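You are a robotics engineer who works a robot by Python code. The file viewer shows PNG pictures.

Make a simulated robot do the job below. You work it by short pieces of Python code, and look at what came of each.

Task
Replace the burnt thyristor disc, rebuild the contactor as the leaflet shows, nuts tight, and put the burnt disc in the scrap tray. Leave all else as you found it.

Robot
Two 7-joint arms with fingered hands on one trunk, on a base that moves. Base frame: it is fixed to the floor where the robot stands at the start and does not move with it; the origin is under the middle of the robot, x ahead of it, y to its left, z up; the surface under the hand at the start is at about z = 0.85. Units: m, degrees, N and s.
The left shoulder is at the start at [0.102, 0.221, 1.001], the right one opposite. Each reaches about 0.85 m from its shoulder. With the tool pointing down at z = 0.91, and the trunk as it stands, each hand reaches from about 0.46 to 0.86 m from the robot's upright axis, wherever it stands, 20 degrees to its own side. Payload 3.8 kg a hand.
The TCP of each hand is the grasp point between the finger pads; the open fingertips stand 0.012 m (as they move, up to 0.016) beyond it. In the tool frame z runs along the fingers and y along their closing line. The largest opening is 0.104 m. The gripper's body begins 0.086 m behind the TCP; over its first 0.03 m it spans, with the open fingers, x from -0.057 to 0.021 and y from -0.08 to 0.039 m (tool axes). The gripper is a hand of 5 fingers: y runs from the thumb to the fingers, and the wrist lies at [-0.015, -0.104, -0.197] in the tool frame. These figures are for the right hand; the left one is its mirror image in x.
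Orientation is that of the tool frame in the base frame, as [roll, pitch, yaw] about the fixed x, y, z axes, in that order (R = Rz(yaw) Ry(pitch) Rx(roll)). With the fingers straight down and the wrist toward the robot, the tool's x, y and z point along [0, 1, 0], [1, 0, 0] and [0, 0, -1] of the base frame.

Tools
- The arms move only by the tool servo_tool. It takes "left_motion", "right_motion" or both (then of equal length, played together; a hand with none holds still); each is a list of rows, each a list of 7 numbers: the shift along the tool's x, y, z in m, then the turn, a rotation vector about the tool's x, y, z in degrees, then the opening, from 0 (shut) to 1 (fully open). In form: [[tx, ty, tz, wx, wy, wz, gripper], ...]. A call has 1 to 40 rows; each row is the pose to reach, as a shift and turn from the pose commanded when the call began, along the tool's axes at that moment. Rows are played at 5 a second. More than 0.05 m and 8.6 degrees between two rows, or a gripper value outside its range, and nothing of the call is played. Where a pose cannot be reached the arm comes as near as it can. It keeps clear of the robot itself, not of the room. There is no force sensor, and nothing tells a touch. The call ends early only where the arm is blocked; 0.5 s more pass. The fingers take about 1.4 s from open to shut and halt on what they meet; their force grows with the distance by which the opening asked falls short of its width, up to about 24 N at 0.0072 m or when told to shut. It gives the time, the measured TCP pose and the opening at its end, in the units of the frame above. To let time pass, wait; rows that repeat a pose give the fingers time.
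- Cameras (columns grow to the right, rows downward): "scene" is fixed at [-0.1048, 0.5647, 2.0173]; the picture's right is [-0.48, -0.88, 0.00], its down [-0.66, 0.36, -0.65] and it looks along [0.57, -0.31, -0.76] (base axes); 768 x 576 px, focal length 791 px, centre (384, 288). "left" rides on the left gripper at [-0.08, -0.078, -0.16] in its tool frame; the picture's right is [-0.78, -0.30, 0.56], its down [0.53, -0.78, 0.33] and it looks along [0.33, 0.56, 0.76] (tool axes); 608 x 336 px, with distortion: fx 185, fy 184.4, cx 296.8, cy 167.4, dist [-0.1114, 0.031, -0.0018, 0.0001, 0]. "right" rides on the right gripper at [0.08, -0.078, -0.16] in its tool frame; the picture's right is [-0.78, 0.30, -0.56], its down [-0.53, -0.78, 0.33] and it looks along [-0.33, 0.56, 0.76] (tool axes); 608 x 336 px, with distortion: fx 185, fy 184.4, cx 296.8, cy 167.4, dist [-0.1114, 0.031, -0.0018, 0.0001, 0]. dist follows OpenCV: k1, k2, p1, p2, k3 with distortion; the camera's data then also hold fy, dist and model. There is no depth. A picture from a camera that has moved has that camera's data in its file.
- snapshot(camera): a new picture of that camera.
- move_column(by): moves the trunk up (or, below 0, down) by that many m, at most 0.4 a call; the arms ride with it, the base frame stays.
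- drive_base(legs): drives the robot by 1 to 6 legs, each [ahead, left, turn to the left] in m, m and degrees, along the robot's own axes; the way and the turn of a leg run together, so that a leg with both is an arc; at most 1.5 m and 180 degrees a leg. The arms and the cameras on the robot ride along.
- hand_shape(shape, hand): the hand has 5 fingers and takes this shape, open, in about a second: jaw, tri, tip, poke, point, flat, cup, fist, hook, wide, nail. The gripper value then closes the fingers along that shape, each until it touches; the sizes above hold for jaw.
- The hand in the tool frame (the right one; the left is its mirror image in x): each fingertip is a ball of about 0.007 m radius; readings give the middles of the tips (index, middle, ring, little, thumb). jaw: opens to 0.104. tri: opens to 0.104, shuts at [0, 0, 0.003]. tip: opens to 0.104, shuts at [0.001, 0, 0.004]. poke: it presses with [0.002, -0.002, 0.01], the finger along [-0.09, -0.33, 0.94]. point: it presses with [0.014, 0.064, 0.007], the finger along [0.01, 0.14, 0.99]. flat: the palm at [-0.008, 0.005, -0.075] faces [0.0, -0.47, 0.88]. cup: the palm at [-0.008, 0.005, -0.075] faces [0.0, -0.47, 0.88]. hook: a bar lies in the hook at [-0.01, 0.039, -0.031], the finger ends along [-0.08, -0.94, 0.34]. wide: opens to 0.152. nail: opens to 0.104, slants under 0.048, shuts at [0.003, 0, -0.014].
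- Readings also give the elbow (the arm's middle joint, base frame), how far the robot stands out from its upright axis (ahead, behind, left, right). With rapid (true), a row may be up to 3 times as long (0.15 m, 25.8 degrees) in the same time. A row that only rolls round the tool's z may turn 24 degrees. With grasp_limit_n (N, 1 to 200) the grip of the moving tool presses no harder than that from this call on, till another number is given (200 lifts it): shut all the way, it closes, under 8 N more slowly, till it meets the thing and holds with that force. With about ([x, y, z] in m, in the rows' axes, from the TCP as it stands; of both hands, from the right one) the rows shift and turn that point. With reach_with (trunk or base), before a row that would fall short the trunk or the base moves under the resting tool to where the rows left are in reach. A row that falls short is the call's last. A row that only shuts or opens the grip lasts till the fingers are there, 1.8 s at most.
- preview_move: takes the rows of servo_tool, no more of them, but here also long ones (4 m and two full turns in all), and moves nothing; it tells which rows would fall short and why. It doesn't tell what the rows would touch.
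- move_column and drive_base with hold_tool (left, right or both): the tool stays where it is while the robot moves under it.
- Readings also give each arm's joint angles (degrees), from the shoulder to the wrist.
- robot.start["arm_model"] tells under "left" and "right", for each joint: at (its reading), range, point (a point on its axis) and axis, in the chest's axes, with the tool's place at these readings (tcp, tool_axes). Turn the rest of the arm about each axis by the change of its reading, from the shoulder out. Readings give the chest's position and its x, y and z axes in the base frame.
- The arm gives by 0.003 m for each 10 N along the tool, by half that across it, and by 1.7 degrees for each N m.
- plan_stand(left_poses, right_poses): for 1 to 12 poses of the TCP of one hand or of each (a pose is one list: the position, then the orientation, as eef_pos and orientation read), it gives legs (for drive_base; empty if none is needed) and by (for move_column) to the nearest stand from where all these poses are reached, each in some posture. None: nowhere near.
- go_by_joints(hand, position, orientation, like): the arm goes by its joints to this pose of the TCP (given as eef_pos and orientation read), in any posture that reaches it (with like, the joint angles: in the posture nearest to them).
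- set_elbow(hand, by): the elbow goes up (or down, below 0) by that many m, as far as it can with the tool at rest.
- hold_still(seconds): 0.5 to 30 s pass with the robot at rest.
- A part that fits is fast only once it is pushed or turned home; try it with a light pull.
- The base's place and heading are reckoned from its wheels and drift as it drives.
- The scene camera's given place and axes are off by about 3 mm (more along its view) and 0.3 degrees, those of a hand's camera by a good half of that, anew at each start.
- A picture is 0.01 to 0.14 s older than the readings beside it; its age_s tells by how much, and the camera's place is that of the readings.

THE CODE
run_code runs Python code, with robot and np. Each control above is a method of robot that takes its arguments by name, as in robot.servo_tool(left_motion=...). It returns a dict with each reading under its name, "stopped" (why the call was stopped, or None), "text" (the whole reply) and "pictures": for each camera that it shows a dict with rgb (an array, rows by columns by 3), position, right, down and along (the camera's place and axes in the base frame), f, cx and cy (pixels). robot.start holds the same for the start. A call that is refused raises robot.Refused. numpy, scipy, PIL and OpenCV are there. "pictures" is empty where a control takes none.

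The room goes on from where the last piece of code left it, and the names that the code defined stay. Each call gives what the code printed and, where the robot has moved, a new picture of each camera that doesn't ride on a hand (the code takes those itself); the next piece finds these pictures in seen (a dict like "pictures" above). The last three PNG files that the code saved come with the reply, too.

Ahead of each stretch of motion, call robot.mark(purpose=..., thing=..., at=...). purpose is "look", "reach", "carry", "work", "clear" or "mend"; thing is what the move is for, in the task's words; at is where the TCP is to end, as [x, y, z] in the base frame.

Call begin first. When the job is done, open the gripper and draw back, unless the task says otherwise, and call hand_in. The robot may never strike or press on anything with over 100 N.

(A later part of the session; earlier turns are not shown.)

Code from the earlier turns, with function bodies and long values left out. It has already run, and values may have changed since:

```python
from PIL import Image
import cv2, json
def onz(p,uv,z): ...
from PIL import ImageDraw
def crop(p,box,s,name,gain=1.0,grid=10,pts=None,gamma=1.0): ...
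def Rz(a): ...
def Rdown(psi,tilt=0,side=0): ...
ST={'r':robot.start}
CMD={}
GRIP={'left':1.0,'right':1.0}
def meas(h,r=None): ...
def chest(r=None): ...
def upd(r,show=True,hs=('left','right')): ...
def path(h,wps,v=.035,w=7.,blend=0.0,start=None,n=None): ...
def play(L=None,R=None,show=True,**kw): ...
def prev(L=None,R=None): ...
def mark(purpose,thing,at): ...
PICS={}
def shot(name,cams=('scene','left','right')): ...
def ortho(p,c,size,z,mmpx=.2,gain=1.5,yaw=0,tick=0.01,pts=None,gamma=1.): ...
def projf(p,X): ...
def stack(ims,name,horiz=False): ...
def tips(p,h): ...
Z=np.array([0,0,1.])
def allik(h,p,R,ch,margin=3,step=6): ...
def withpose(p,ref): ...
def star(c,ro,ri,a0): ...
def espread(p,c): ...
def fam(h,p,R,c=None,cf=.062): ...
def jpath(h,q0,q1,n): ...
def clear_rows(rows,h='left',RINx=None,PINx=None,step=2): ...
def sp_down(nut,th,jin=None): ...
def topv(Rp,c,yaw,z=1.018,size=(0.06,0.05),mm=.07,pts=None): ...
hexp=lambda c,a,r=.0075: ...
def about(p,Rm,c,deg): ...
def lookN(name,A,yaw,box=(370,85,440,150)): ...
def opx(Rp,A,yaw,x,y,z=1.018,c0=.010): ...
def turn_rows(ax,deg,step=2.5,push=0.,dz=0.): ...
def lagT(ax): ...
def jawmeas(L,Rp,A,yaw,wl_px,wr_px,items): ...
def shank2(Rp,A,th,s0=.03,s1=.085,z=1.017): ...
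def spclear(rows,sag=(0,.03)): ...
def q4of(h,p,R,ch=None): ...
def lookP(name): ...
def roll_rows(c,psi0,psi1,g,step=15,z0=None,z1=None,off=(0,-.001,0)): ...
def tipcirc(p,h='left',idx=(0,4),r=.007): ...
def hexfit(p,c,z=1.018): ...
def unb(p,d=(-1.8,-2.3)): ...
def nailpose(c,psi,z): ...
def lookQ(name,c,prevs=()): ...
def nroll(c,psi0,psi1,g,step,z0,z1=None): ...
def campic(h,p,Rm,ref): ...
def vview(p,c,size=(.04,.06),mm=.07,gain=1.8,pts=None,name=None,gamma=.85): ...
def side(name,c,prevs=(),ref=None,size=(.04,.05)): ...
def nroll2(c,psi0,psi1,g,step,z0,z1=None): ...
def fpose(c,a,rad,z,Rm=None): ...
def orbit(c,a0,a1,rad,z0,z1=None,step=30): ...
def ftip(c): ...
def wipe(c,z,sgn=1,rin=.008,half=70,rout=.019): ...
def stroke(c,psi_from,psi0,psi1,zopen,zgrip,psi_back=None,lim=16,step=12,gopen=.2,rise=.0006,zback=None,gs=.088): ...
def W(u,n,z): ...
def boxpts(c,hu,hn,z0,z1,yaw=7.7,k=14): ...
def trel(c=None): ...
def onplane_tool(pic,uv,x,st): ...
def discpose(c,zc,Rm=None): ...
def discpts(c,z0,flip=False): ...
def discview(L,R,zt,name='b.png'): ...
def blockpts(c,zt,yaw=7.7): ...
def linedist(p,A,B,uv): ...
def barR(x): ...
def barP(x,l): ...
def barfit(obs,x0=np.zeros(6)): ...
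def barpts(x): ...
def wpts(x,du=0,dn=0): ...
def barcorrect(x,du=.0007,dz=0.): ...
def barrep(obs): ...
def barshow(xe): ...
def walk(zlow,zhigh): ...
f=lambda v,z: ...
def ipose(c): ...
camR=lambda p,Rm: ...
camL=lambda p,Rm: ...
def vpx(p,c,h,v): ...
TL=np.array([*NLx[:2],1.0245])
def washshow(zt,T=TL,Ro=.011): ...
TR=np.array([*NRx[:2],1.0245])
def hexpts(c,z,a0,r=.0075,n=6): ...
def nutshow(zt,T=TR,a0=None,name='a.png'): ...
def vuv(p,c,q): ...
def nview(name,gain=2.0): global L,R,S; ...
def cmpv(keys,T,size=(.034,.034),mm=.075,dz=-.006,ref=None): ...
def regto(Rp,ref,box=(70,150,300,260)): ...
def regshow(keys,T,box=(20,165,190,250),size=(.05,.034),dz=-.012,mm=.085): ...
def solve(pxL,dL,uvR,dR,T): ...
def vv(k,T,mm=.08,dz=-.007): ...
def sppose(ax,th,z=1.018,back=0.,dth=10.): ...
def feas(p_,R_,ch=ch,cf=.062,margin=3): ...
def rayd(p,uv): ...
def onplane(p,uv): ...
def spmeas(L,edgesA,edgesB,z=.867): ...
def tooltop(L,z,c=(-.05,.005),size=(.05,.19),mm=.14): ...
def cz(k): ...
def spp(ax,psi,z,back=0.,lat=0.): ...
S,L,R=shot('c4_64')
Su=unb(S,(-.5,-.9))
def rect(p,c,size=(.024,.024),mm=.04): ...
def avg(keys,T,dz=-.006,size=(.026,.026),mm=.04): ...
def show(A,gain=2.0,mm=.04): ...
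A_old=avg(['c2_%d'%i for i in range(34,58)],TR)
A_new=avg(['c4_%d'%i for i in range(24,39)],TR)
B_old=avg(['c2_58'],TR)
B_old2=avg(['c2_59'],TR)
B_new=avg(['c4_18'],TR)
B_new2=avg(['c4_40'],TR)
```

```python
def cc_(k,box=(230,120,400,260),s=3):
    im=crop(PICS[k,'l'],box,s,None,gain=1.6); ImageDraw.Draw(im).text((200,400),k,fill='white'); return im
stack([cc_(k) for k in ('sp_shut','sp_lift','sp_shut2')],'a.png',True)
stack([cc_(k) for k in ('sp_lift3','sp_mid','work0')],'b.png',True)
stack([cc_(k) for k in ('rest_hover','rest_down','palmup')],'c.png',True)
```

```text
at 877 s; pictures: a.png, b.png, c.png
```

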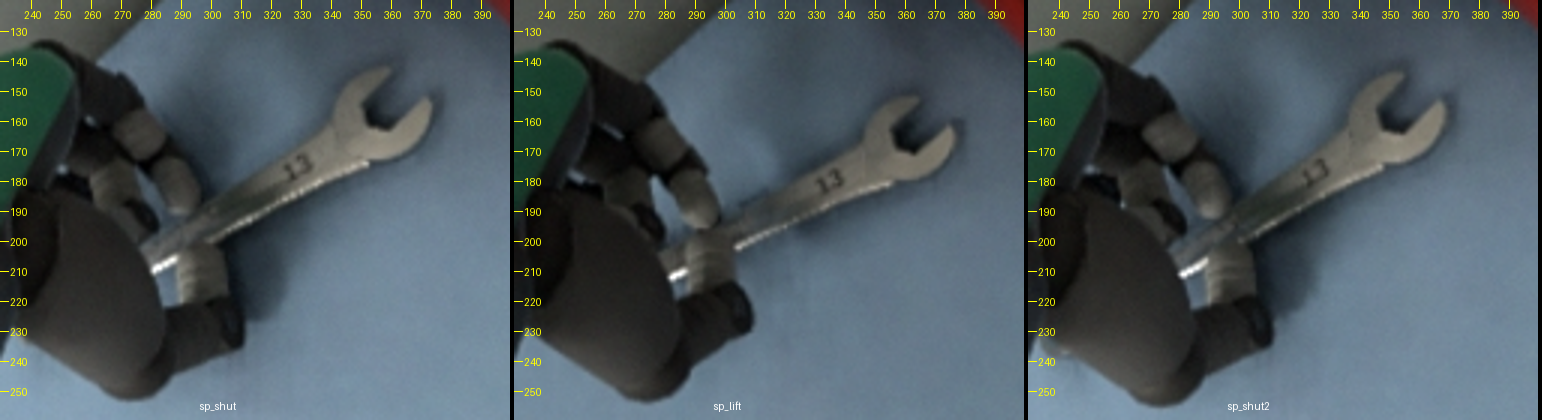

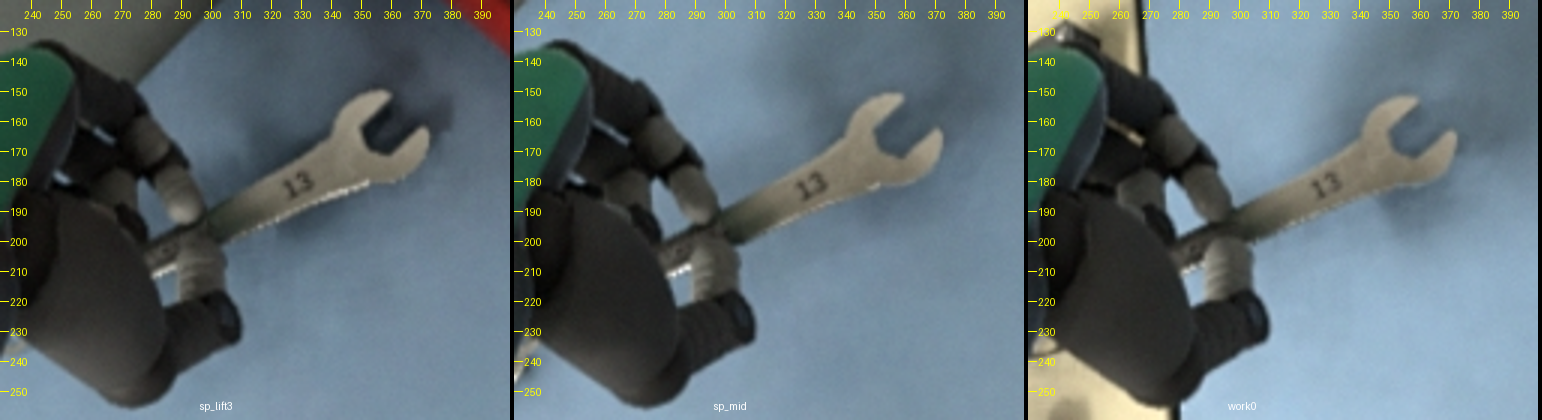

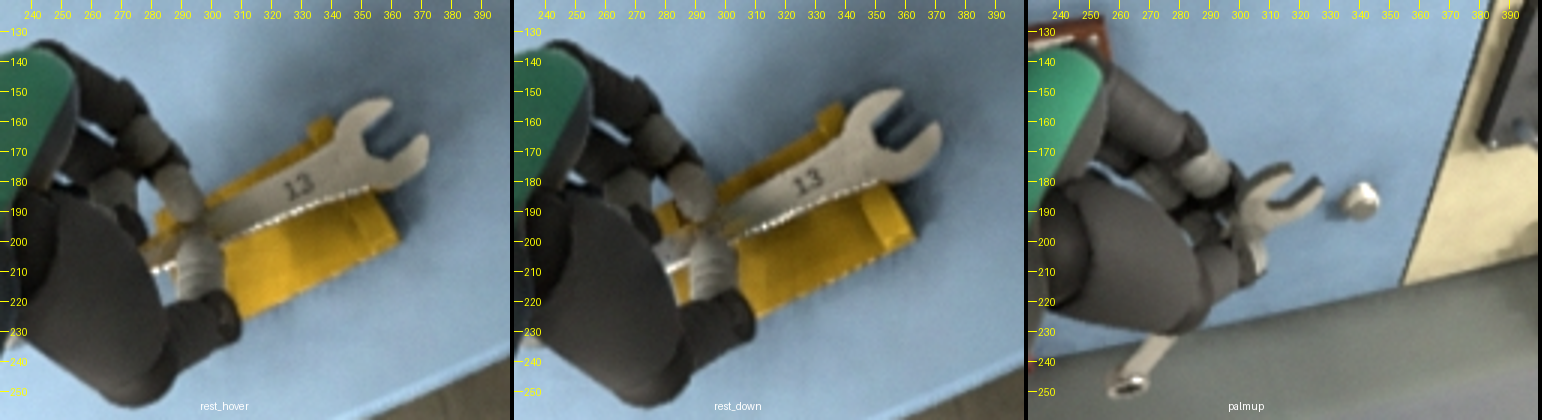

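```python
Su=unb(S,(-.5,-.9))
e1=onz(Su,np.array([412.,537.]),.8514); e2=onz(Su,np.array([330.,576.]),.8514)
im=crop(S,(300,330,740,576),3,'a.png',gain=1.4,grid=20)
# in-hand spanner frame: ex = head direction, ez = its upper normal
def spframe(delta=12.,pitch=8.5):
    ex=np.array([-np.cos(np.radians(delta)),0,np.sin(np.radians(delta))]); ez=np.array([0,-1.,0]); M=np.stack([ex,np.cross(ez,ex),ez],1)
    return Rz(-pitch)@M
def Rpu(h,delta=12.,pitch=8.5): return Rz(h)@spframe(delta,pitch).T
print(spframe()[:,0],Rpu(45).round(2))
def feas2(p_,R_,ch=None,cf=.062,margin=3):
    return [a for a in allik('left',p_,R_,ch or chest(),margin=margin,step=4) if a[1]>cf]
def summ(g):
    o=''
    for nm,gg in (('q6<0',[a for a in g if a[0][5]<0]),('q6>0',[a for a in g if a[0][5]>=0])):
        if gg:
            gg.sort(key=lambda a:a[2][2]); o+=' | %s %d '%(nm,len(gg))+str(gg[0][0].round().astype(int).tolist())+str(gg[-1][0].round().astype(int).tolist())
    return o
for nm,T in (('L',TL),('R',TR)):
    for th in (150,170,198,215,230,258,275):
        h=th-180; p_=np.array([*T[:2],1.015])-.12*np.array([np.cos(np.radians(h)),np.sin(np.radians(h)),0])
        print(nm,th,summ(feas2(p_,Rpu(h))))
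print(ST['r']['stands out'],ST['r']['left_joint angles'])
```

```text
[-0.9674  0.1446  0.2079] [[-0.54  0.08  0.84]
 [-0.83  0.12 -0.54]
 [-0.15 -0.99  0.  ]]
L 150  | q6<0 36 [8, 28, 15, 104, 85, -109, 96][-43, 144, -10, 104, -146, -58, 23] | q6>0 36 [8, 28, 15, 104, -95, 109, -84][-43, 144, -10, 104, 34, 58, -157]
L 170  | q6<0 36 [0, 3, 24, 124, 63, -110, 106][-35, 144, -13, 124, -119, -39, 9] | q6>0 39 [0, 3, 24, 124, -117, 110, -74][-34, 140, -12, 124, 56, 36, -168]
L 198  | q6<0 36 [-17, -1, 5, 141, 37, -81, 130][-41, 141, 3, 141, -38, -35, -48] | q6>0 35 [-17, -1, 5, 141, -143, 81, -50][-41, 141, 3, 141, 142, 35, 132]
L 215  | q6<0 33 [-18, 3, -13, 142, 9, -69, 158][-55, 143, 25, 142, -2, -54, -65]
L 230  | q6<0 34 [-5, 11, -30, 135, -15, -73, -169][119, 23, -143, 135, 19, -68, -58] | q6>0 3 [-16, -10, -23, 135, 161, 67, -10][-19, -17, -22, 135, 160, 65, -17]
L 258  | q6<0 24 [10, -6, -38, 111, -42, -86, -145][126, -8, -143, 111, 60, -65, -44] | q6>0 24 [10, -6, -38, 111, 138, 86, 35][126, -8, -143, 111, -120, 65, 136]
L 275  | q6<0 16 [22, -15, -36, 92, -50, -93, -131][120, -13, -143, 92, 77, -70, -50] | q6>0 16 [22, -15, -36, 92, 130, 93, 49][120, -13, -143, 92, -103, 70, 130]
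R 150  | q6<0 29 [15, 13, 8, 105, 71, -110, 101][-49, 142, 9, 105, -152, -45, 36] | q6>0 35 [15, 13, 8, 105, -109, 110, -79][-49, 142, 9, 105, 28, 45, -144]
R 170  | q6<0 39 [2, 0, 8, 123, 53, -101, 113][-45, 141, 10, 123, -113, -22, 10] | q6>0 40 [2, 0, 8, 123, -127, 101, -67][-46, 137, 12, 123, 61, 19, -166]
R 198  | q6<0 32 [-9, 1, -14, 134, 22, -74, 145][-60, 142, 32, 134, -6, -37, -75] | q6>0 25 [-9, 1, -14, 134, -158, 74, -35][70, 60, -96, 134, -161, 41, 49]
R 215  | q6<0 35 [-6, -2, -28, 130, -6, -69, 169][120, 17, -142, 130, 14, -56, -61]
R 230  | q6<0 40 [4, -2, -39, 120, -25, -74, -165][128, -6, -143, 120, 36, -57, -45] | q6>0 24 [4, -2, -39, 120, 155, 74, 15][128, -6, -143, 120, -144, 57, 135]
R 258  | q6<0 19 [20, -19, -41, 90, -47, -85, -137][119, -19, -139, 90, 70, -65, -55] | q6>0 19 [20, -19, -41, 90, 133, 85, 43][119, -19, -139, 90, -110, 65, 125]
R 275  | q6<0 3 [99, -16, -126, 64, 64, -85, -67][103, -19, -131, 64, 71, -81, -65] | q6>0 3 [99, -16, -126, 64, -116, 85, 113][103, -19, -131, 64, -109, 81, 115]
[0.675, 0.359, 0.424, 0.443] [114.1, 34.2, -113.4, 124.4, 86.7, -111.7, 162.8]
at 877 s; pictures: a.png
```

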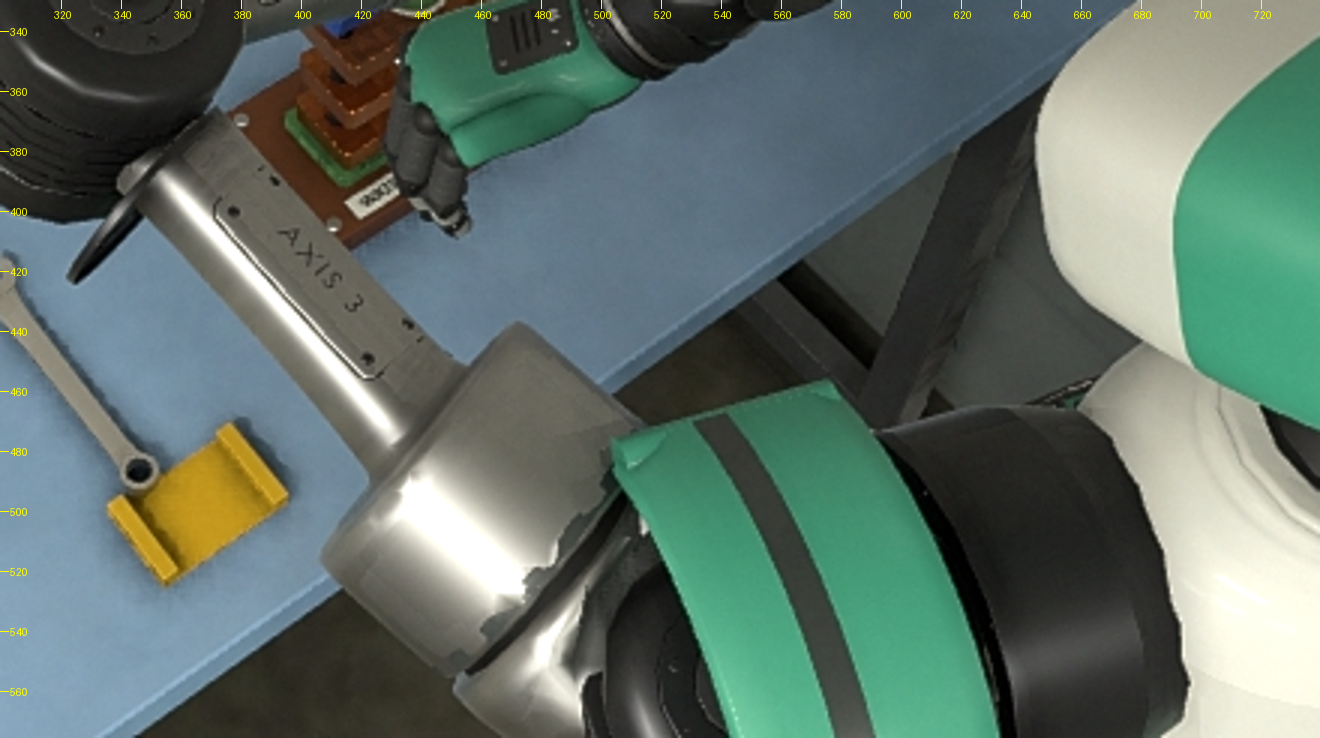

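```python
EP=np.array([onz(Su,np.array(uv),.8514) for uv in ((340,571.5),(408.3,523.3),(503.3,455),(646.7,358.3))]); print(EP)
cf_=np.polyfit(EP[:,1],EP[:,0],1); edgex=lambda y:np.polyval(cf_,y); print(cf_,edgex(.2),edgex(.25),edgex(.42))
ringp=onz(Su,np.array([345.8,486.2]),.863); jawp=onz(Su,np.array([294.2,419.8]),.8575); print(ringp,jawp,np.linalg.norm(ringp-jawp))
# first grasp: jaw distance from the pinch
q=PICS['sp_shut2','l']; P_,R_=meas('left',q['state']); print('jaw in tool at sp_shut2',R_.T@(onz(unb(q),np.array([355.5,156.5]),.8575)-P_))
q=PICS['sp_shut','l']; P_,R_=meas('left',q['state']); print('jaw in tool at sp_shut',R_.T@(onz(unb(q),np.array([357,155.5]),.8575)-P_))
def lst(p_,R_,ch=None,n=6,sgn=-1):
    g=[a for a in feas2(p_,R_,ch) if a[0][5]*sgn>0]; g.sort(key=lambda a:a[2][2])
    for a in (g[::max(1,len(g)//n)]+g[-1:] if g else []): print('    ',a[0].round().astype(int).tolist(),a[2].round(2))
for nm,p_,R_ in (('pick7',(.515,.347,.843),Rdown(7.3)),('pick187',(.515,.347,.843),Rdown(187.3)),('edge7',(.365,.215,.843),Rdown(7.3)),('edge187',(.365,.215,.843),Rdown(187.3)),('clamp',(.312,.208,.8535),Rpu(7.3)),('L198',(.442,.109,1.015),Rpu(18))):
    print(nm); lst(np.array(p_),R_)
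```

```text
[[ 0.3181  0.4063  0.8514]
 [ 0.3345  0.2798  0.8514]
 [ 0.3615  0.0841  0.8514]
 [ 0.3985 -0.2534  0.8514]]
[-0.122   0.3689] 0.34451349759876926 0.33841554595520706 0.31768251036709566
[0.4311 0.3386 0.863 ] [0.5842 0.3587 0.8575] 0.1544949211006214
jaw in tool at sp_shut2 [-0.0748  0.0007 -0.0132]
jaw in tool at sp_shut [-0.0735  0.0008 -0.0148]
pick7
     [9, 46, -2, 84, 82, -81, -76] [0.19 0.48 1.06]
     [61, -15, 87, 84, -36, -110, -139] [0.33 0.19 1.1 ]
     [69, -15, 98, 84, -47, -105, -145] [0.34 0.19 1.14]
     [78, -13, 108, 84, -58, -99, -149] [0.36 0.19 1.17]
     [86, -9, 118, 84, -67, -93, -153] [0.37 0.21 1.21]
     [93, -5, 128, 84, -76, -85, -155] [0.38 0.23 1.24]
     [101, 3, 139, 84, -89, -75, -156] [0.39 0.26 1.28]
     [-63, 138, -3, 84, -148, -42, -136] [0.34 0.44 1.32]
pick187
     [16, 0, 6, 92, -40, -110, 90] [0.19 0.27 0.98]
     [17, -6, 12, 92, -47, -106, 86] [0.19 0.24 0.98]
     [20, -15, 20, 92, -57, -100, 81] [0.19 0.2  0.99]
     [48, 52, -67, 92, 43, -109, 145] [0.29 0.47 1.12]
     [63, 54, -86, 92, 53, -103, 151] [0.31 0.47 1.16]
     [78, 53, -107, 92, 63, -96, 156] [0.32 0.46 1.2 ]
     [91, 49, -125, 92, 72, -88, 159] [0.34 0.45 1.23]
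     [101, 43, -140, 92, 80, -80, 161] [0.36 0.42 1.27]
     [103, 41, -144, 92, 83, -78, 161] [0.36 0.41 1.27]
edge7
     [-17, 18, 9, 123, 54, -89, -64] [0.05 0.39 0.98]
     [-19, 33, 3, 123, 62, -78, -57] [0.07 0.46 1.02]
     [-19, 47, -3, 123, 69, -65, -51] [0.1  0.51 1.06]
     [-15, 62, -12, 123, 76, -53, -46] [0.13 0.54 1.11]
     [1, 76, -34, 123, 82, -40, -43] [0.17 0.56 1.17]
     [74, 81, -113, 123, 90, -26, -41] [0.22 0.55 1.22]
     [-58, 121, 10, 123, 148, -4, -84] [0.29 0.5  1.31]
     [-56, 128, 6, 123, -129, -6, -163] [0.31 0.48 1.33]
edge187
     [85, 38, -120, 114, 76, -98, -169] [0.36 0.39 1.21]
     [88, 36, -124, 114, 78, -95, -168] [0.37 0.39 1.22]
     [92, 34, -128, 114, 81, -92, -167] [0.37 0.38 1.23]
     [95, 32, -132, 114, 83, -88, -167] [0.38 0.37 1.25]
     [98, 29, -135, 114, 85, -85, -166] [0.38 0.36 1.26]
     [101, 27, -138, 114, 88, -82, -166] [0.38 0.34 1.27]
     [103, 24, -141, 114, 90, -79, -166] [0.38 0.33 1.28]
     [103, 24, -141, 114, 90, -79, -166] [0.38 0.33 1.28]
clamp
     [-36, -18, 32, 125, 61, -85, 75] [-0.08  0.25  1.02]
     [-43, -4, 24, 125, 69, -73, 81] [-0.09  0.32  1.03]
     [-49, 9, 19, 125, 76, -60, 86] [-0.1   0.39  1.05]
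     [-53, 24, 14, 125, 83, -47, 89] [-0.08  0.45  1.08]
     [-57, 38, 10, 125, 90, -33, 90] [-0.04  0.51  1.11]
     [-60, 53, 6, 125, 102, -20, 87] [0.01 0.55 1.15]
     [-61, 68, 1, 125, 137, -8, 59] [0.07 0.57 1.18]
     [26, 89, -95, 125, -106, -17, -45] [0.17 0.57 1.22]
     [26, 89, -95, 125, -106, -17, -45] [0.17 0.57 1.22]
L198
     [-17, -1, 5, 141, 37, -81, 130] [0.02 0.3  0.97]
     [-18, 10, 3, 141, 41, -74, 139] [0.03 0.36 0.98]
     [-18, 30, -1, 141, 44, -62, 153] [0.06 0.44 1.01]
     [-5, 72, -22, 141, 38, -35, -168] [0.17 0.55 1.15]
     [108, 80, -138, 141, 15, -25, -129] [0.23 0.55 1.25]
     [-44, 122, 10, 141, -21, -26, -78] [0.28 0.5  1.34]
     [-41, 141, 3, 141, -38, -35, -48] [0.31 0.43 1.4 ]
at 877 s; pictures: none, as the robot has not moved
```

```python
hd=7.5; ehd=np.array([np.cos(np.radians(hd)),np.sin(np.radians(hd)),0])
cS=ringp+.0785*ehd; cS[2]=0
ph,Rh=nailpose(cS,hd,.885)
p0,R0_=CMD['left']
rows=path('left',[((.47,.26,1.03),Rdown(105),.1),((.51,.33,.97),Rdown(50),.2),(ph+[0,0,.02],Rdown(14),.25),(ph,Rh,.25)],v=.035,w=8.,blend=.8)
print(len(rows),cS); clear_rows(rows); print(prev(L=rows)[:700])
```

```text
20 [0.5089 0.3489 0.    ]
94 88 92 103 112 117 117 94 66 34
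every row is in reach
left fingertips at the last pose, as now bent (base frame): [[0.508, 0.339, 0.88], [0.522, 0.348, 0.882], [0.538, 0.348, 0.885], [0.554, 0.349, 0.898], [0.512, 0.346, 0.885]]
at 877 s; pictures: scene
```

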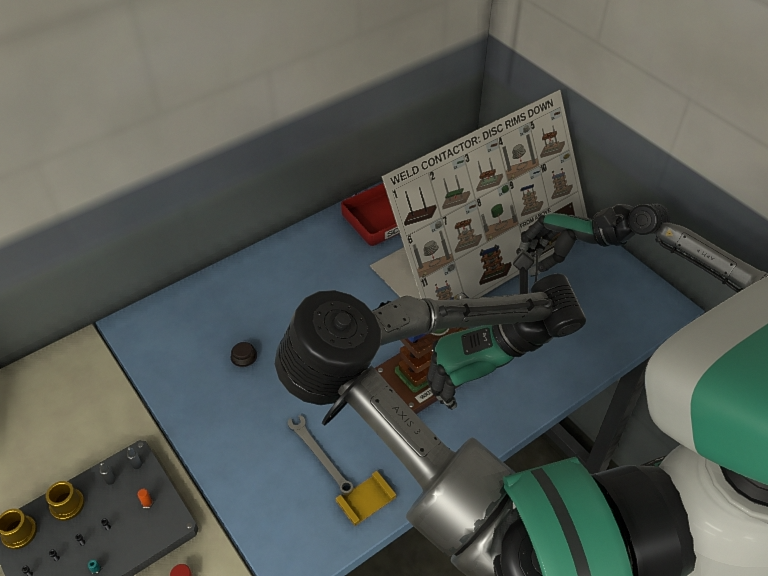

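```python
mark('mend','spanner',ph)
r=play(L=rows,grasp_limit_n=5)
r=robot.hand_shape(shape='nail',hand='left'); upd(r,True,('left',)); GRIP['left']=1.0
S,L,R=shot('c4_65')
tooltop(L,.8585,c=(-.02,0),size=(.07,.17)).save('a.png')
print(ST['r']['left_elbow'])
```

```text
left t=881.4 p=[0.5086 0.3508 0.8846] o=[-179.9    0.1    7.5] w=0.0251 q=[98, 77, -125, 90, 136, -48, -86] | err mm [-3.6  2.5 -0.4] deg [ 0.1  0.1 -0. ]
left t=882.3 p=[0.5086 0.3509 0.8848] o=[-179.9    0.1    7.7] w=0.0971 q=[98, 77, -125, 90, 136, -48, -86] | err mm [-3.6  2.6 -0.2] deg [0.1 0.1 0.2]
[0.2381, 0.5453, 1.2452]
at 882 s; pictures: scene, a.png
```

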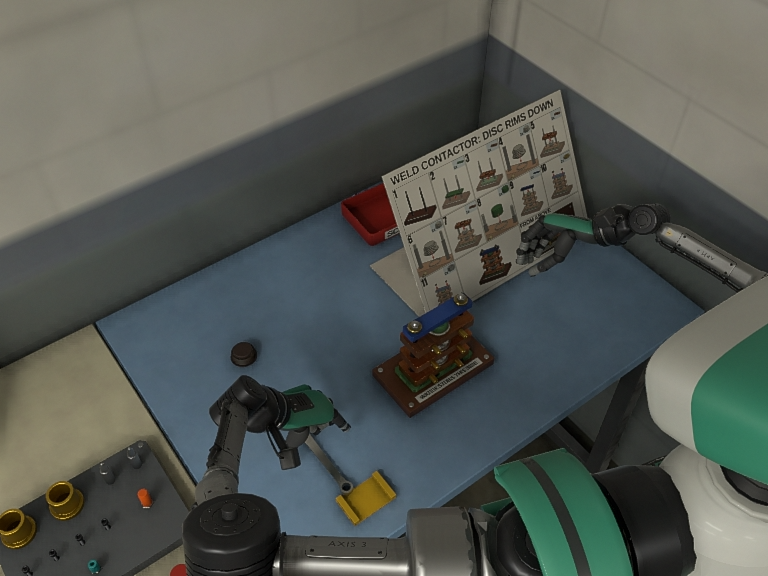

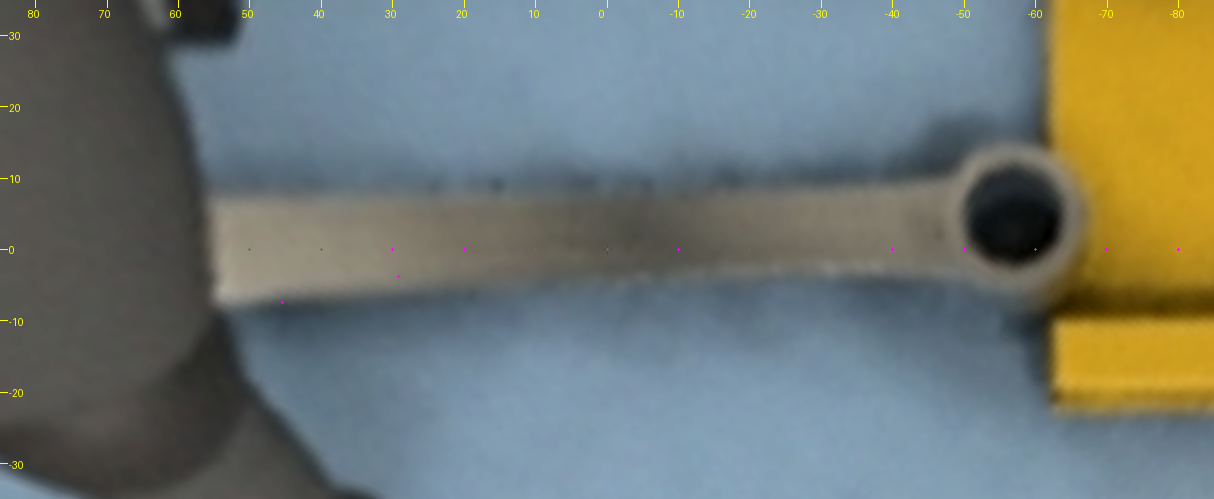

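```python
p0,R0_=CMD['left']; Rg=Rdown(8.2)
pg=p0+R0_@[.0035,.0018,0]; pg[2]=.8445
rows=path('left',[(pg+[0,0,.024],Rg,.3,.008),(pg+[0,0,.012],Rg,.24,.006),(pg,Rg,.23,.005)],blend=.3)
t=prev(L=rows); print(t[:40],len(rows)); assert t.lower().startswith('every')
mark('mend','spanner',pg)
r=play(L=rows,grasp_limit_n=5)
S,L,R=shot('c4_66')
stack([tooltop(L,.8585,c=(-.03,0),size=(.06,.13),mm=.11),tooltop(PICS['sp_down2','l'],.8575,c=(-.03,0),size=(.06,.13),mm=.11)],'a.png',False); print(tips(L,'left')[[0,4]])
```

```text
every row is in reach
left fingertips at 8
left t=886.4 p=[0.5145 0.3477 0.8432] o=[-179.9    0.1    8.2] w=0.0251 q=[84, 72, -117, 83, 139, -44, -90] | err mm [-1.5  0.7 -1.3] deg [ 0.1  0.1 -0. ]
[[0.5141 0.3296 0.8573]
 [0.5095 0.3677 0.8577]]
at 886 s; pictures: scene, a.png
```

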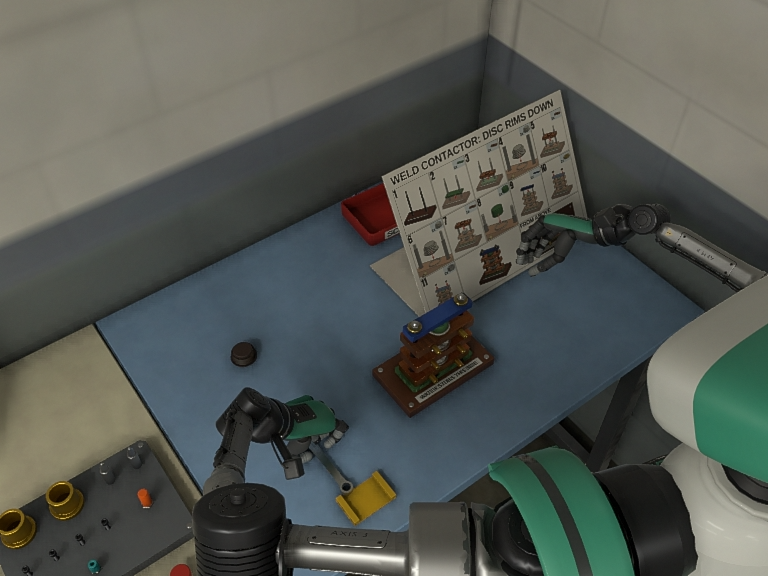

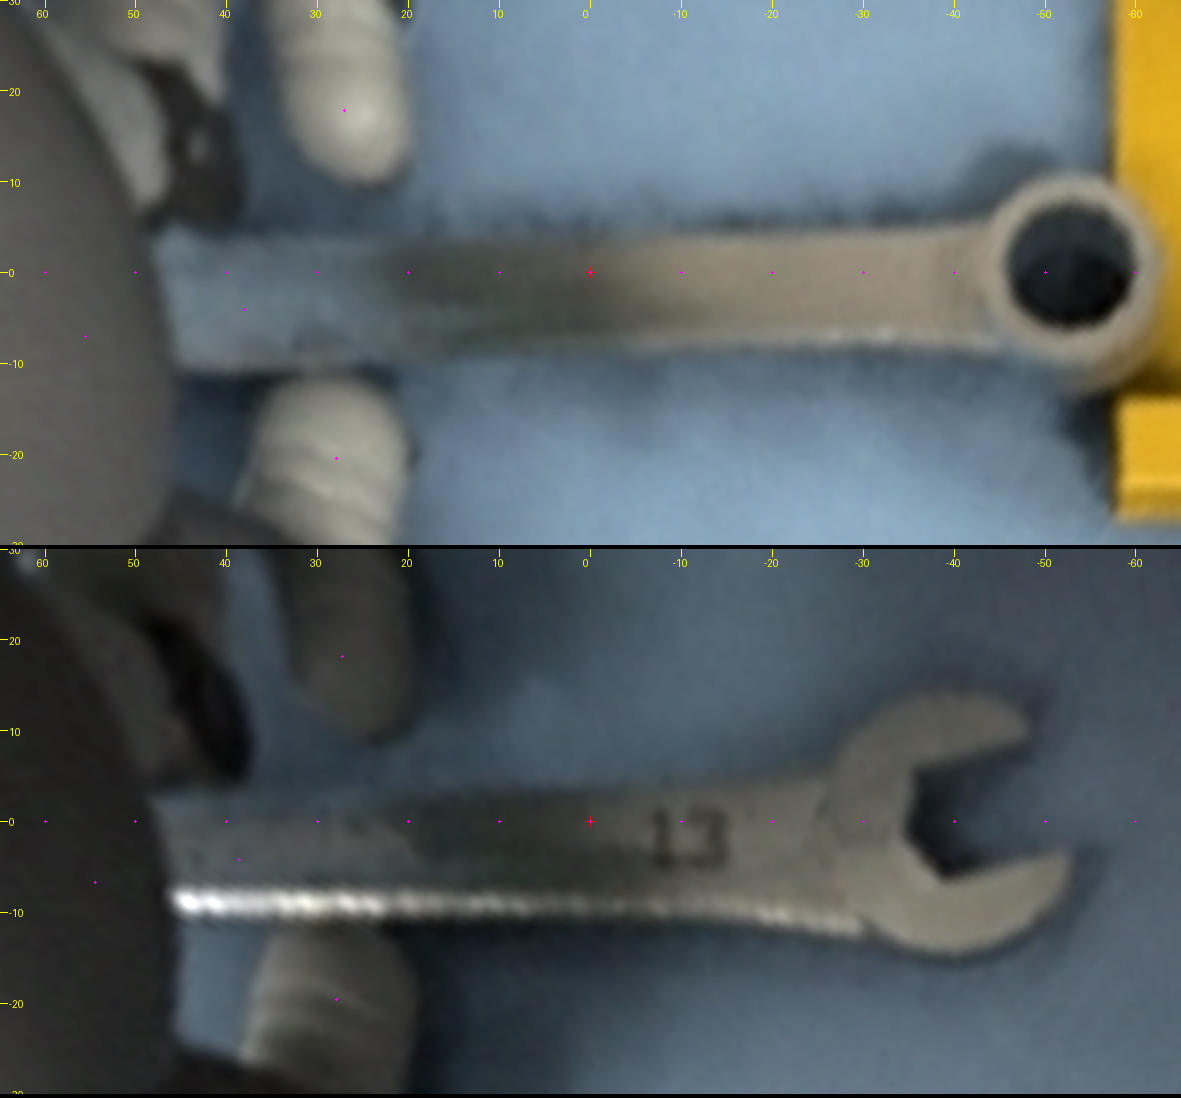

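```python
p0,Rg=CMD['left']; pg=p0+Rg@[0,-.001,0]; pg[2]=.8435
mark('mend','spanner',pg+[0,0,.026])
r=play(L=[(pg,Rg,.23),(pg,Rg,0.)],grasp_limit_n=5); print(r['left_fingertips'])
r=play(L=[(pg,Rg,0.)]*2+[(pg+[0,0,dz],Rg,0.) for dz in (.002,.006,.012,.019,.026)],grasp_limit_n=5); print(r['left_fingertips'])
S,L,R=shot('c4_67')
crop(L,(240,130,420,260),6,'a.png',gain=1.6)
crop(S,(250,380,420,540),6,'b.png',gain=1.5)
```

```text
left t=888.1 p=[0.5151 0.3482 0.8436] o=[-179.9    0.1    8.2] w=0.0080 q=[84, 72, -117, 84, 139, -44, -90] | err mm [-0.7  0.2  0.1] deg [ 0.1  0.1 -0. ]
[[-0.0041, 0.0102, -0.0138], [0.0087, -0.0041, -0.0528], [0.0249, -0.0076, -0.0596], [0.036, -0.0086, -0.0662], [-0.0028, -0.0144, -0.0152]]
left t=890.0 p=[0.5142 0.3483 0.8693] o=[-179.9    0.1    8.2] w=0.0078 q=[87, 75, -116, 87, 135, -47, -86] | err mm [-1.6  0.3 -0.2] deg [ 0.1  0.1 -0. ]
[[-0.0041, 0.0102, -0.0138], [0.0096, -0.0031, -0.0572], [0.0257, -0.0058, -0.0638], [0.0373, -0.0061, -0.0692], [-0.0034, -0.0124, -0.0152]]
at 890 s; pictures: scene, a.png, b.png
```

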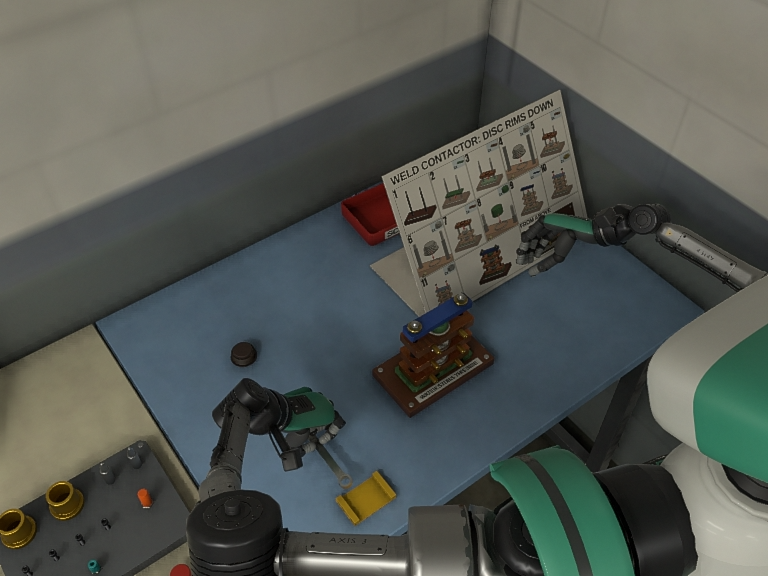

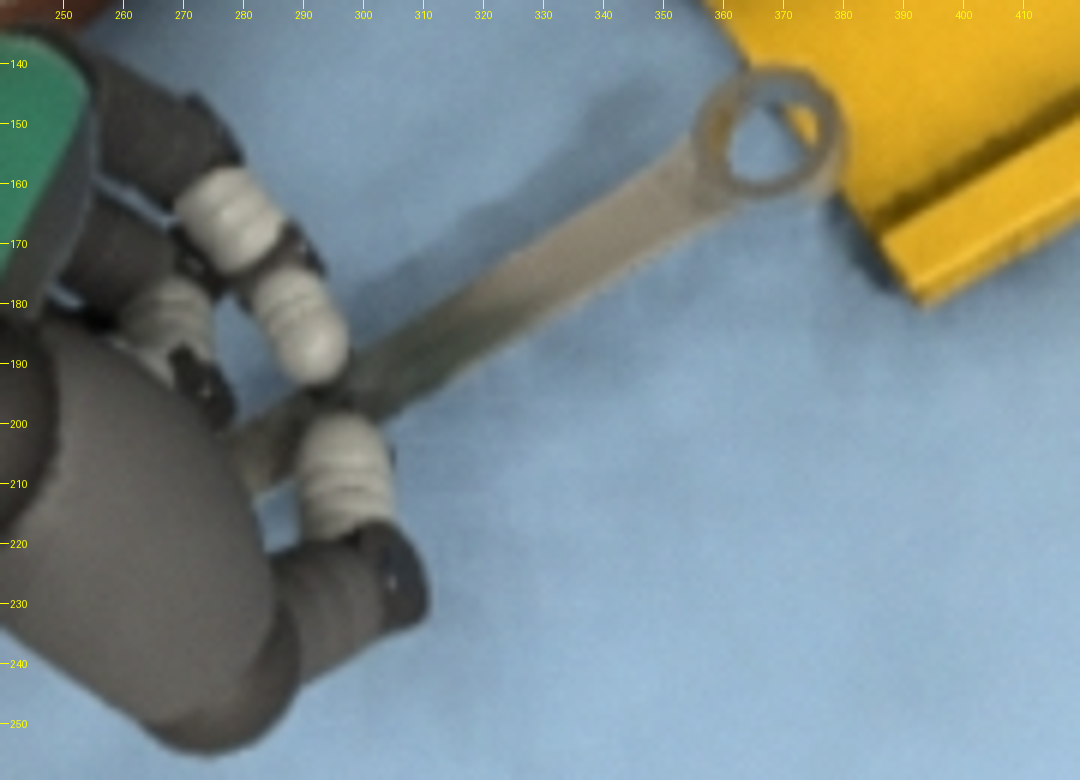

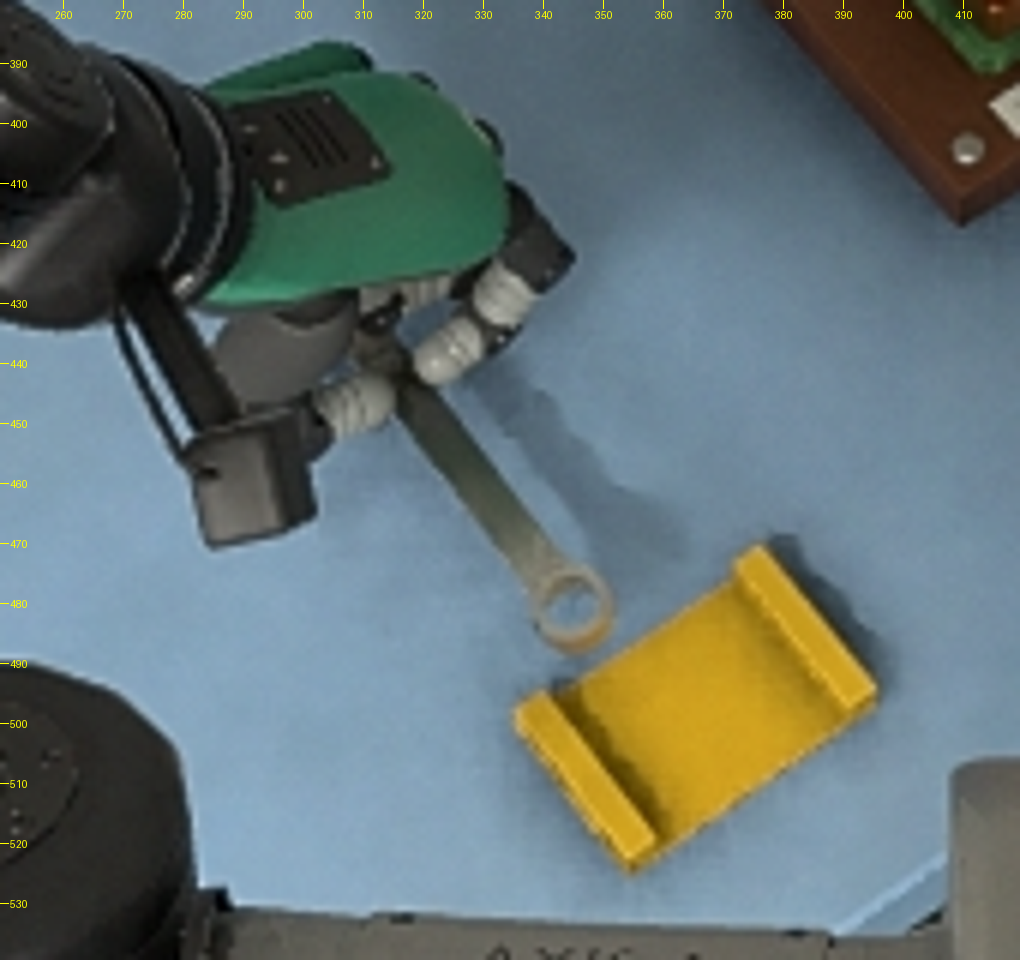

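```python
yE=.205; cE=np.array([edgex(yE)+.010,yE,0])
pe,Re=nailpose(cE,8.2,.856)
p0,R0_=CMD['left']
rows=path('left',[(p0+[-.008,-.006,.018],None,0.,.015),((pe[0]+.01,pe[1]+.01,.885),None,0.),(pe,Re,0.,.01)],v=.03,blend=.7)
t=prev(L=rows); print(t[:200],len(rows),pe); clear_rows(rows); assert t.lower().startswith('every')
mark('mend','spanner',pe)
r=play(L=rows,grasp_limit_n=5); print(r['left_fingertips'])
S,L,R=shot('c4_68')
tooltop(L,.8514,c=(-.03,0),size=(.08,.15),mm=.11).save('a.png')
crop(L,(240,100,440,280),5,'b.png',gain=1.6)
```

```text
every row is in reach
left fingertips at the last pose, as now bent (base frame): [[0.353, 0.194, 0.87], [0.364, 0.209, 0.913], [0.38, 0.214, 0.92], [0.392, 0.216, 0.925], [0.351, 0.217, 0.871]] 12 [0.3572 0.2045 0.856 ]
14 25 24 23 16 -1
left t=892.9 p=[0.3551 0.205  0.8565] o=[-179.8    0.2    8. ] w=0.0078 q=[82, 80, -121, 126, 84, -25, -33] | err mm [-2.1  0.5  0.5] deg [ 0.2  0.2 -0.2]
[[-0.0041, 0.0102, -0.0138], [0.0096, -0.0031, -0.0572], [0.0257, -0.0058, -0.0638], [0.0373, -0.0061, -0.0692], [-0.0034, -0.0124, -0.0152]]
at 893 s; pictures: scene, a.png, b.png
```

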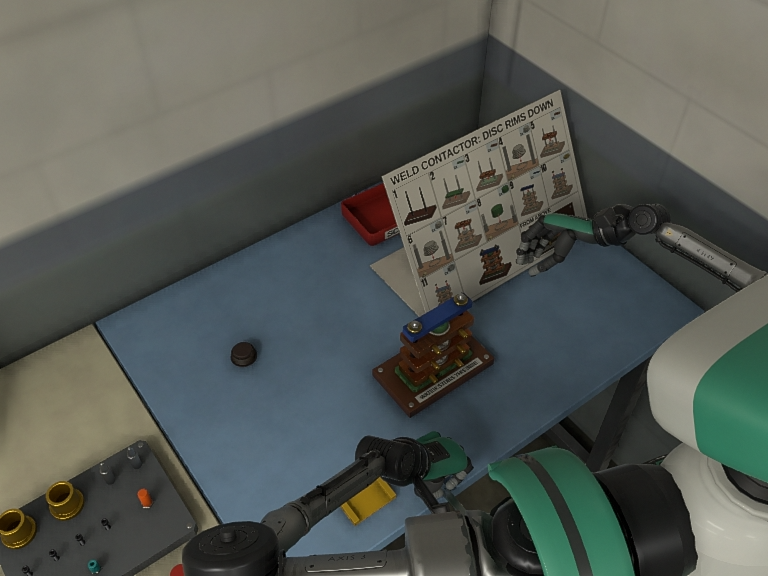

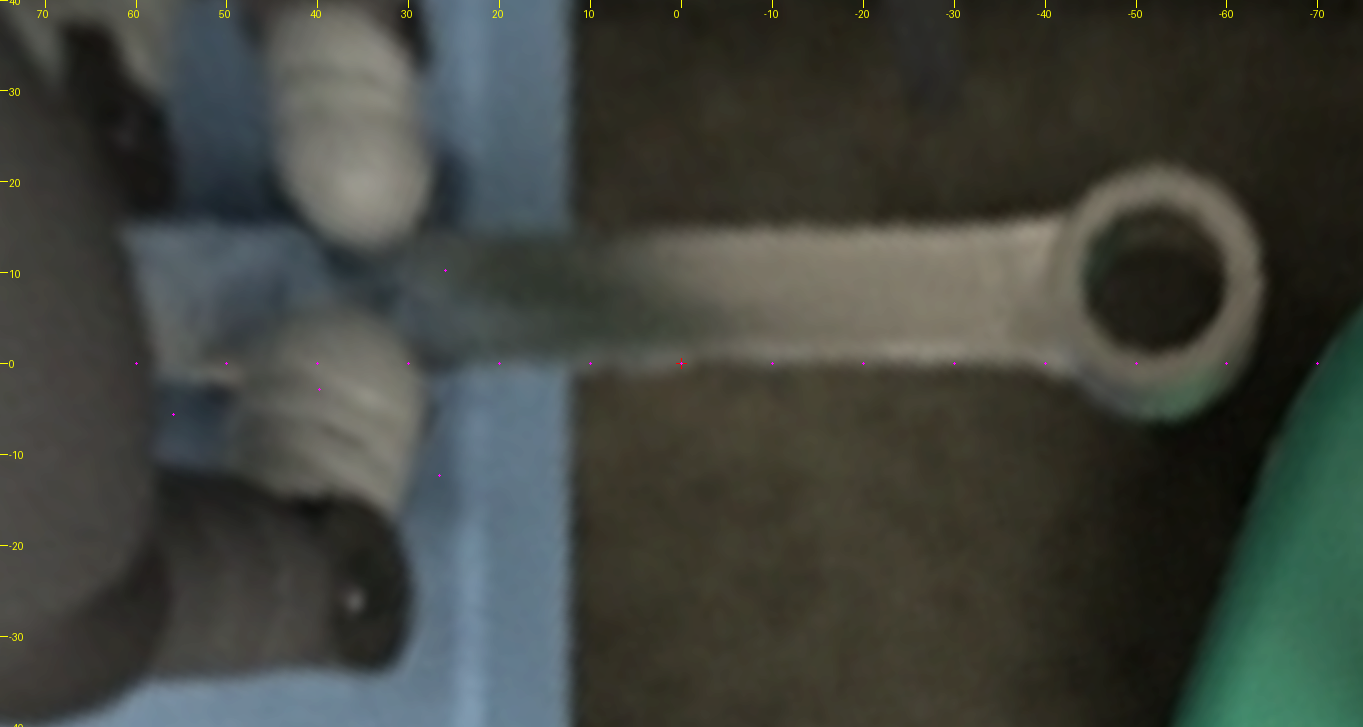

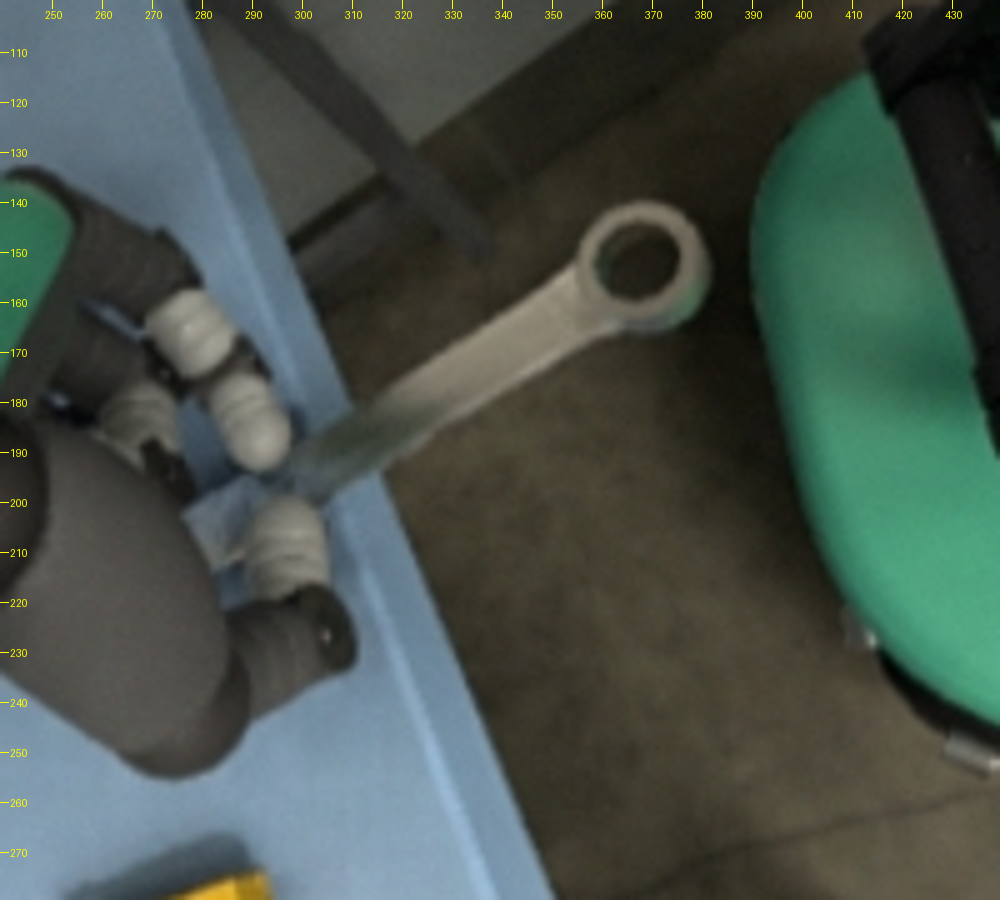

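```python
p0,Re=CMD['left']; pe2=p0+.012*ehd; pe2[2]=.8437
rows=path('left',[(pe2+[0,0,.007],None,0.,.007),(pe2,None,0.,.004)],blend=.3)
t=prev(L=rows); assert t.lower().startswith('every')
mark('mend','spanner',pe2)
r=play(L=rows,grasp_limit_n=5)
shot('c4_69',('left',))
r=play(L=[(pe2,Re,.12)],grasp_limit_n=5); print(r['left_fingertips'])
S,L,R=shot('c4_70')
stack([tooltop(PICS[k,'l'],.8555,c=(-.035,0),size=(.05,.14),mm=.11) for k in ('c4_69','c4_70')],'a.png',False)
```

```text
left t=894.2 p=[0.3667 0.207  0.8443] o=[-179.9    0.2    8.3] w=0.0072 q=[81, 78, -120, 123, 88, -24, -36] | err mm [-2.4  1.   0.6] deg [0.1 0.2 0.1]
left t=895.3 p=[0.3669 0.207  0.8442] o=[-179.9    0.2    8.3] w=0.0125 q=[81, 78, -120, 123, 88, -24, -36] | err mm [-2.2  1.   0.5] deg [0.1 0.2 0.1]
[[-0.0025, 0.013, -0.0126], [0.0091, -0.0033, -0.052], [0.0249, -0.0046, -0.0613], [0.0372, -0.0069, -0.0671], [-0.003, -0.0146, -0.0156]]
at 895 s; pictures: scene, a.png
```

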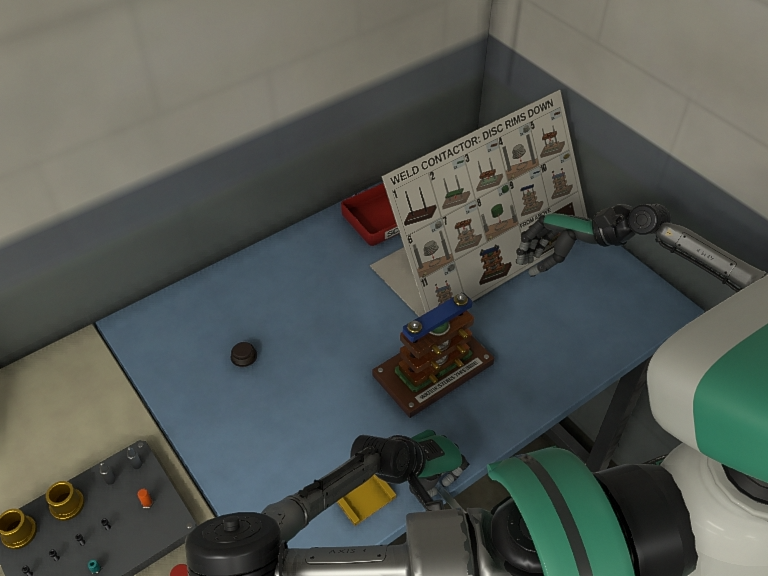

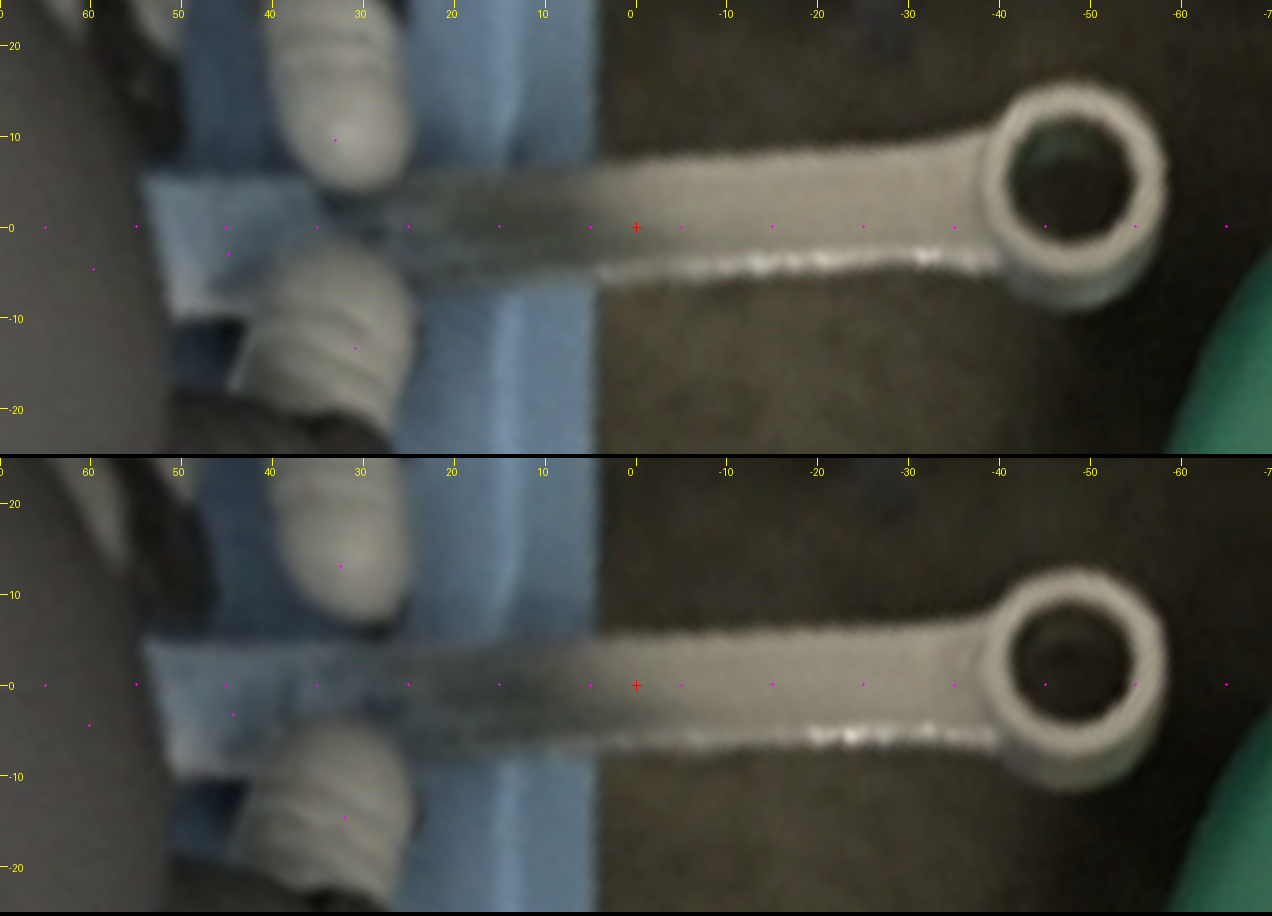

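```python
S,L,R=shot('c5_0')
from PIL import Image
Image.fromarray(S['rgb']).resize((1536,1152),Image.LANCZOS).save('s.png')
Image.fromarray(L['rgb']).resize((1216,672),Image.LANCZOS).save('l.png')
Image.fromarray(R['rgb']).resize((1216,672),Image.LANCZOS).save('r.png')
print(ST['r']['text'][:3000])
```

```text
time_s: 895.3
left_eef_pos: [0.3669, 0.207, 0.8442]
left_orientation: [-179.9, 0.2, 8.3]
left_gripper_width: 0.0125
left_shape: nail
left_fingertips: [[-0.0025, 0.013, -0.0126], [0.0091, -0.0033, -0.052], [0.0249, -0.0046, -0.0613], [0.0372, -0.0069, -0.0671], [-0.003, -0.0146, -0.0156]]
left_joint angles: [81.1, 77.9, -120.3, 122.6, 87.7, -24.0, -36.5]
left_elbow: [0.2301, 0.5465, 1.2278]
right_eef_pos: [0.6114, -0.12, 0.9699]
right_orientation: [173.3, -37.5, 99.6]
right_gripper_width: 0.0161
right_shape: jaw
right_fingertips: [[0.0059, 0.0138, 0.0042], [-0.0107, 0.0155, 0.0032], [-0.0269, 0.0154, 0.0001], [-0.0424, 0.0172, -0.0119], [-0.0001, -0.0157, 0.0025]]
right_joint angles: [56.0, 33.7, -55.9, 70.5, -89.4, 43.0, -172.7]
right_elbow: [0.1813, -0.3289, 1.1261]
left joints allow a turn about the tool's z of: [200.0, 0.0]
trunk travel left (down, up): [-0.331, 0.126]
robot x, y, heading: [0.0266, 0.0753, -11.8]
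stands out: [0.675, 0.359, 0.573, 0.441]
chest position: [0.0084, 0.081, 1.2603]
chest axes: [[0.9775, -0.2066, -0.0424], [0.2067, 0.9784, -0.0001], [0.0415, -0.0087, 0.9991]]
at 895 s; pictures: s.png, l.png, r.png
```

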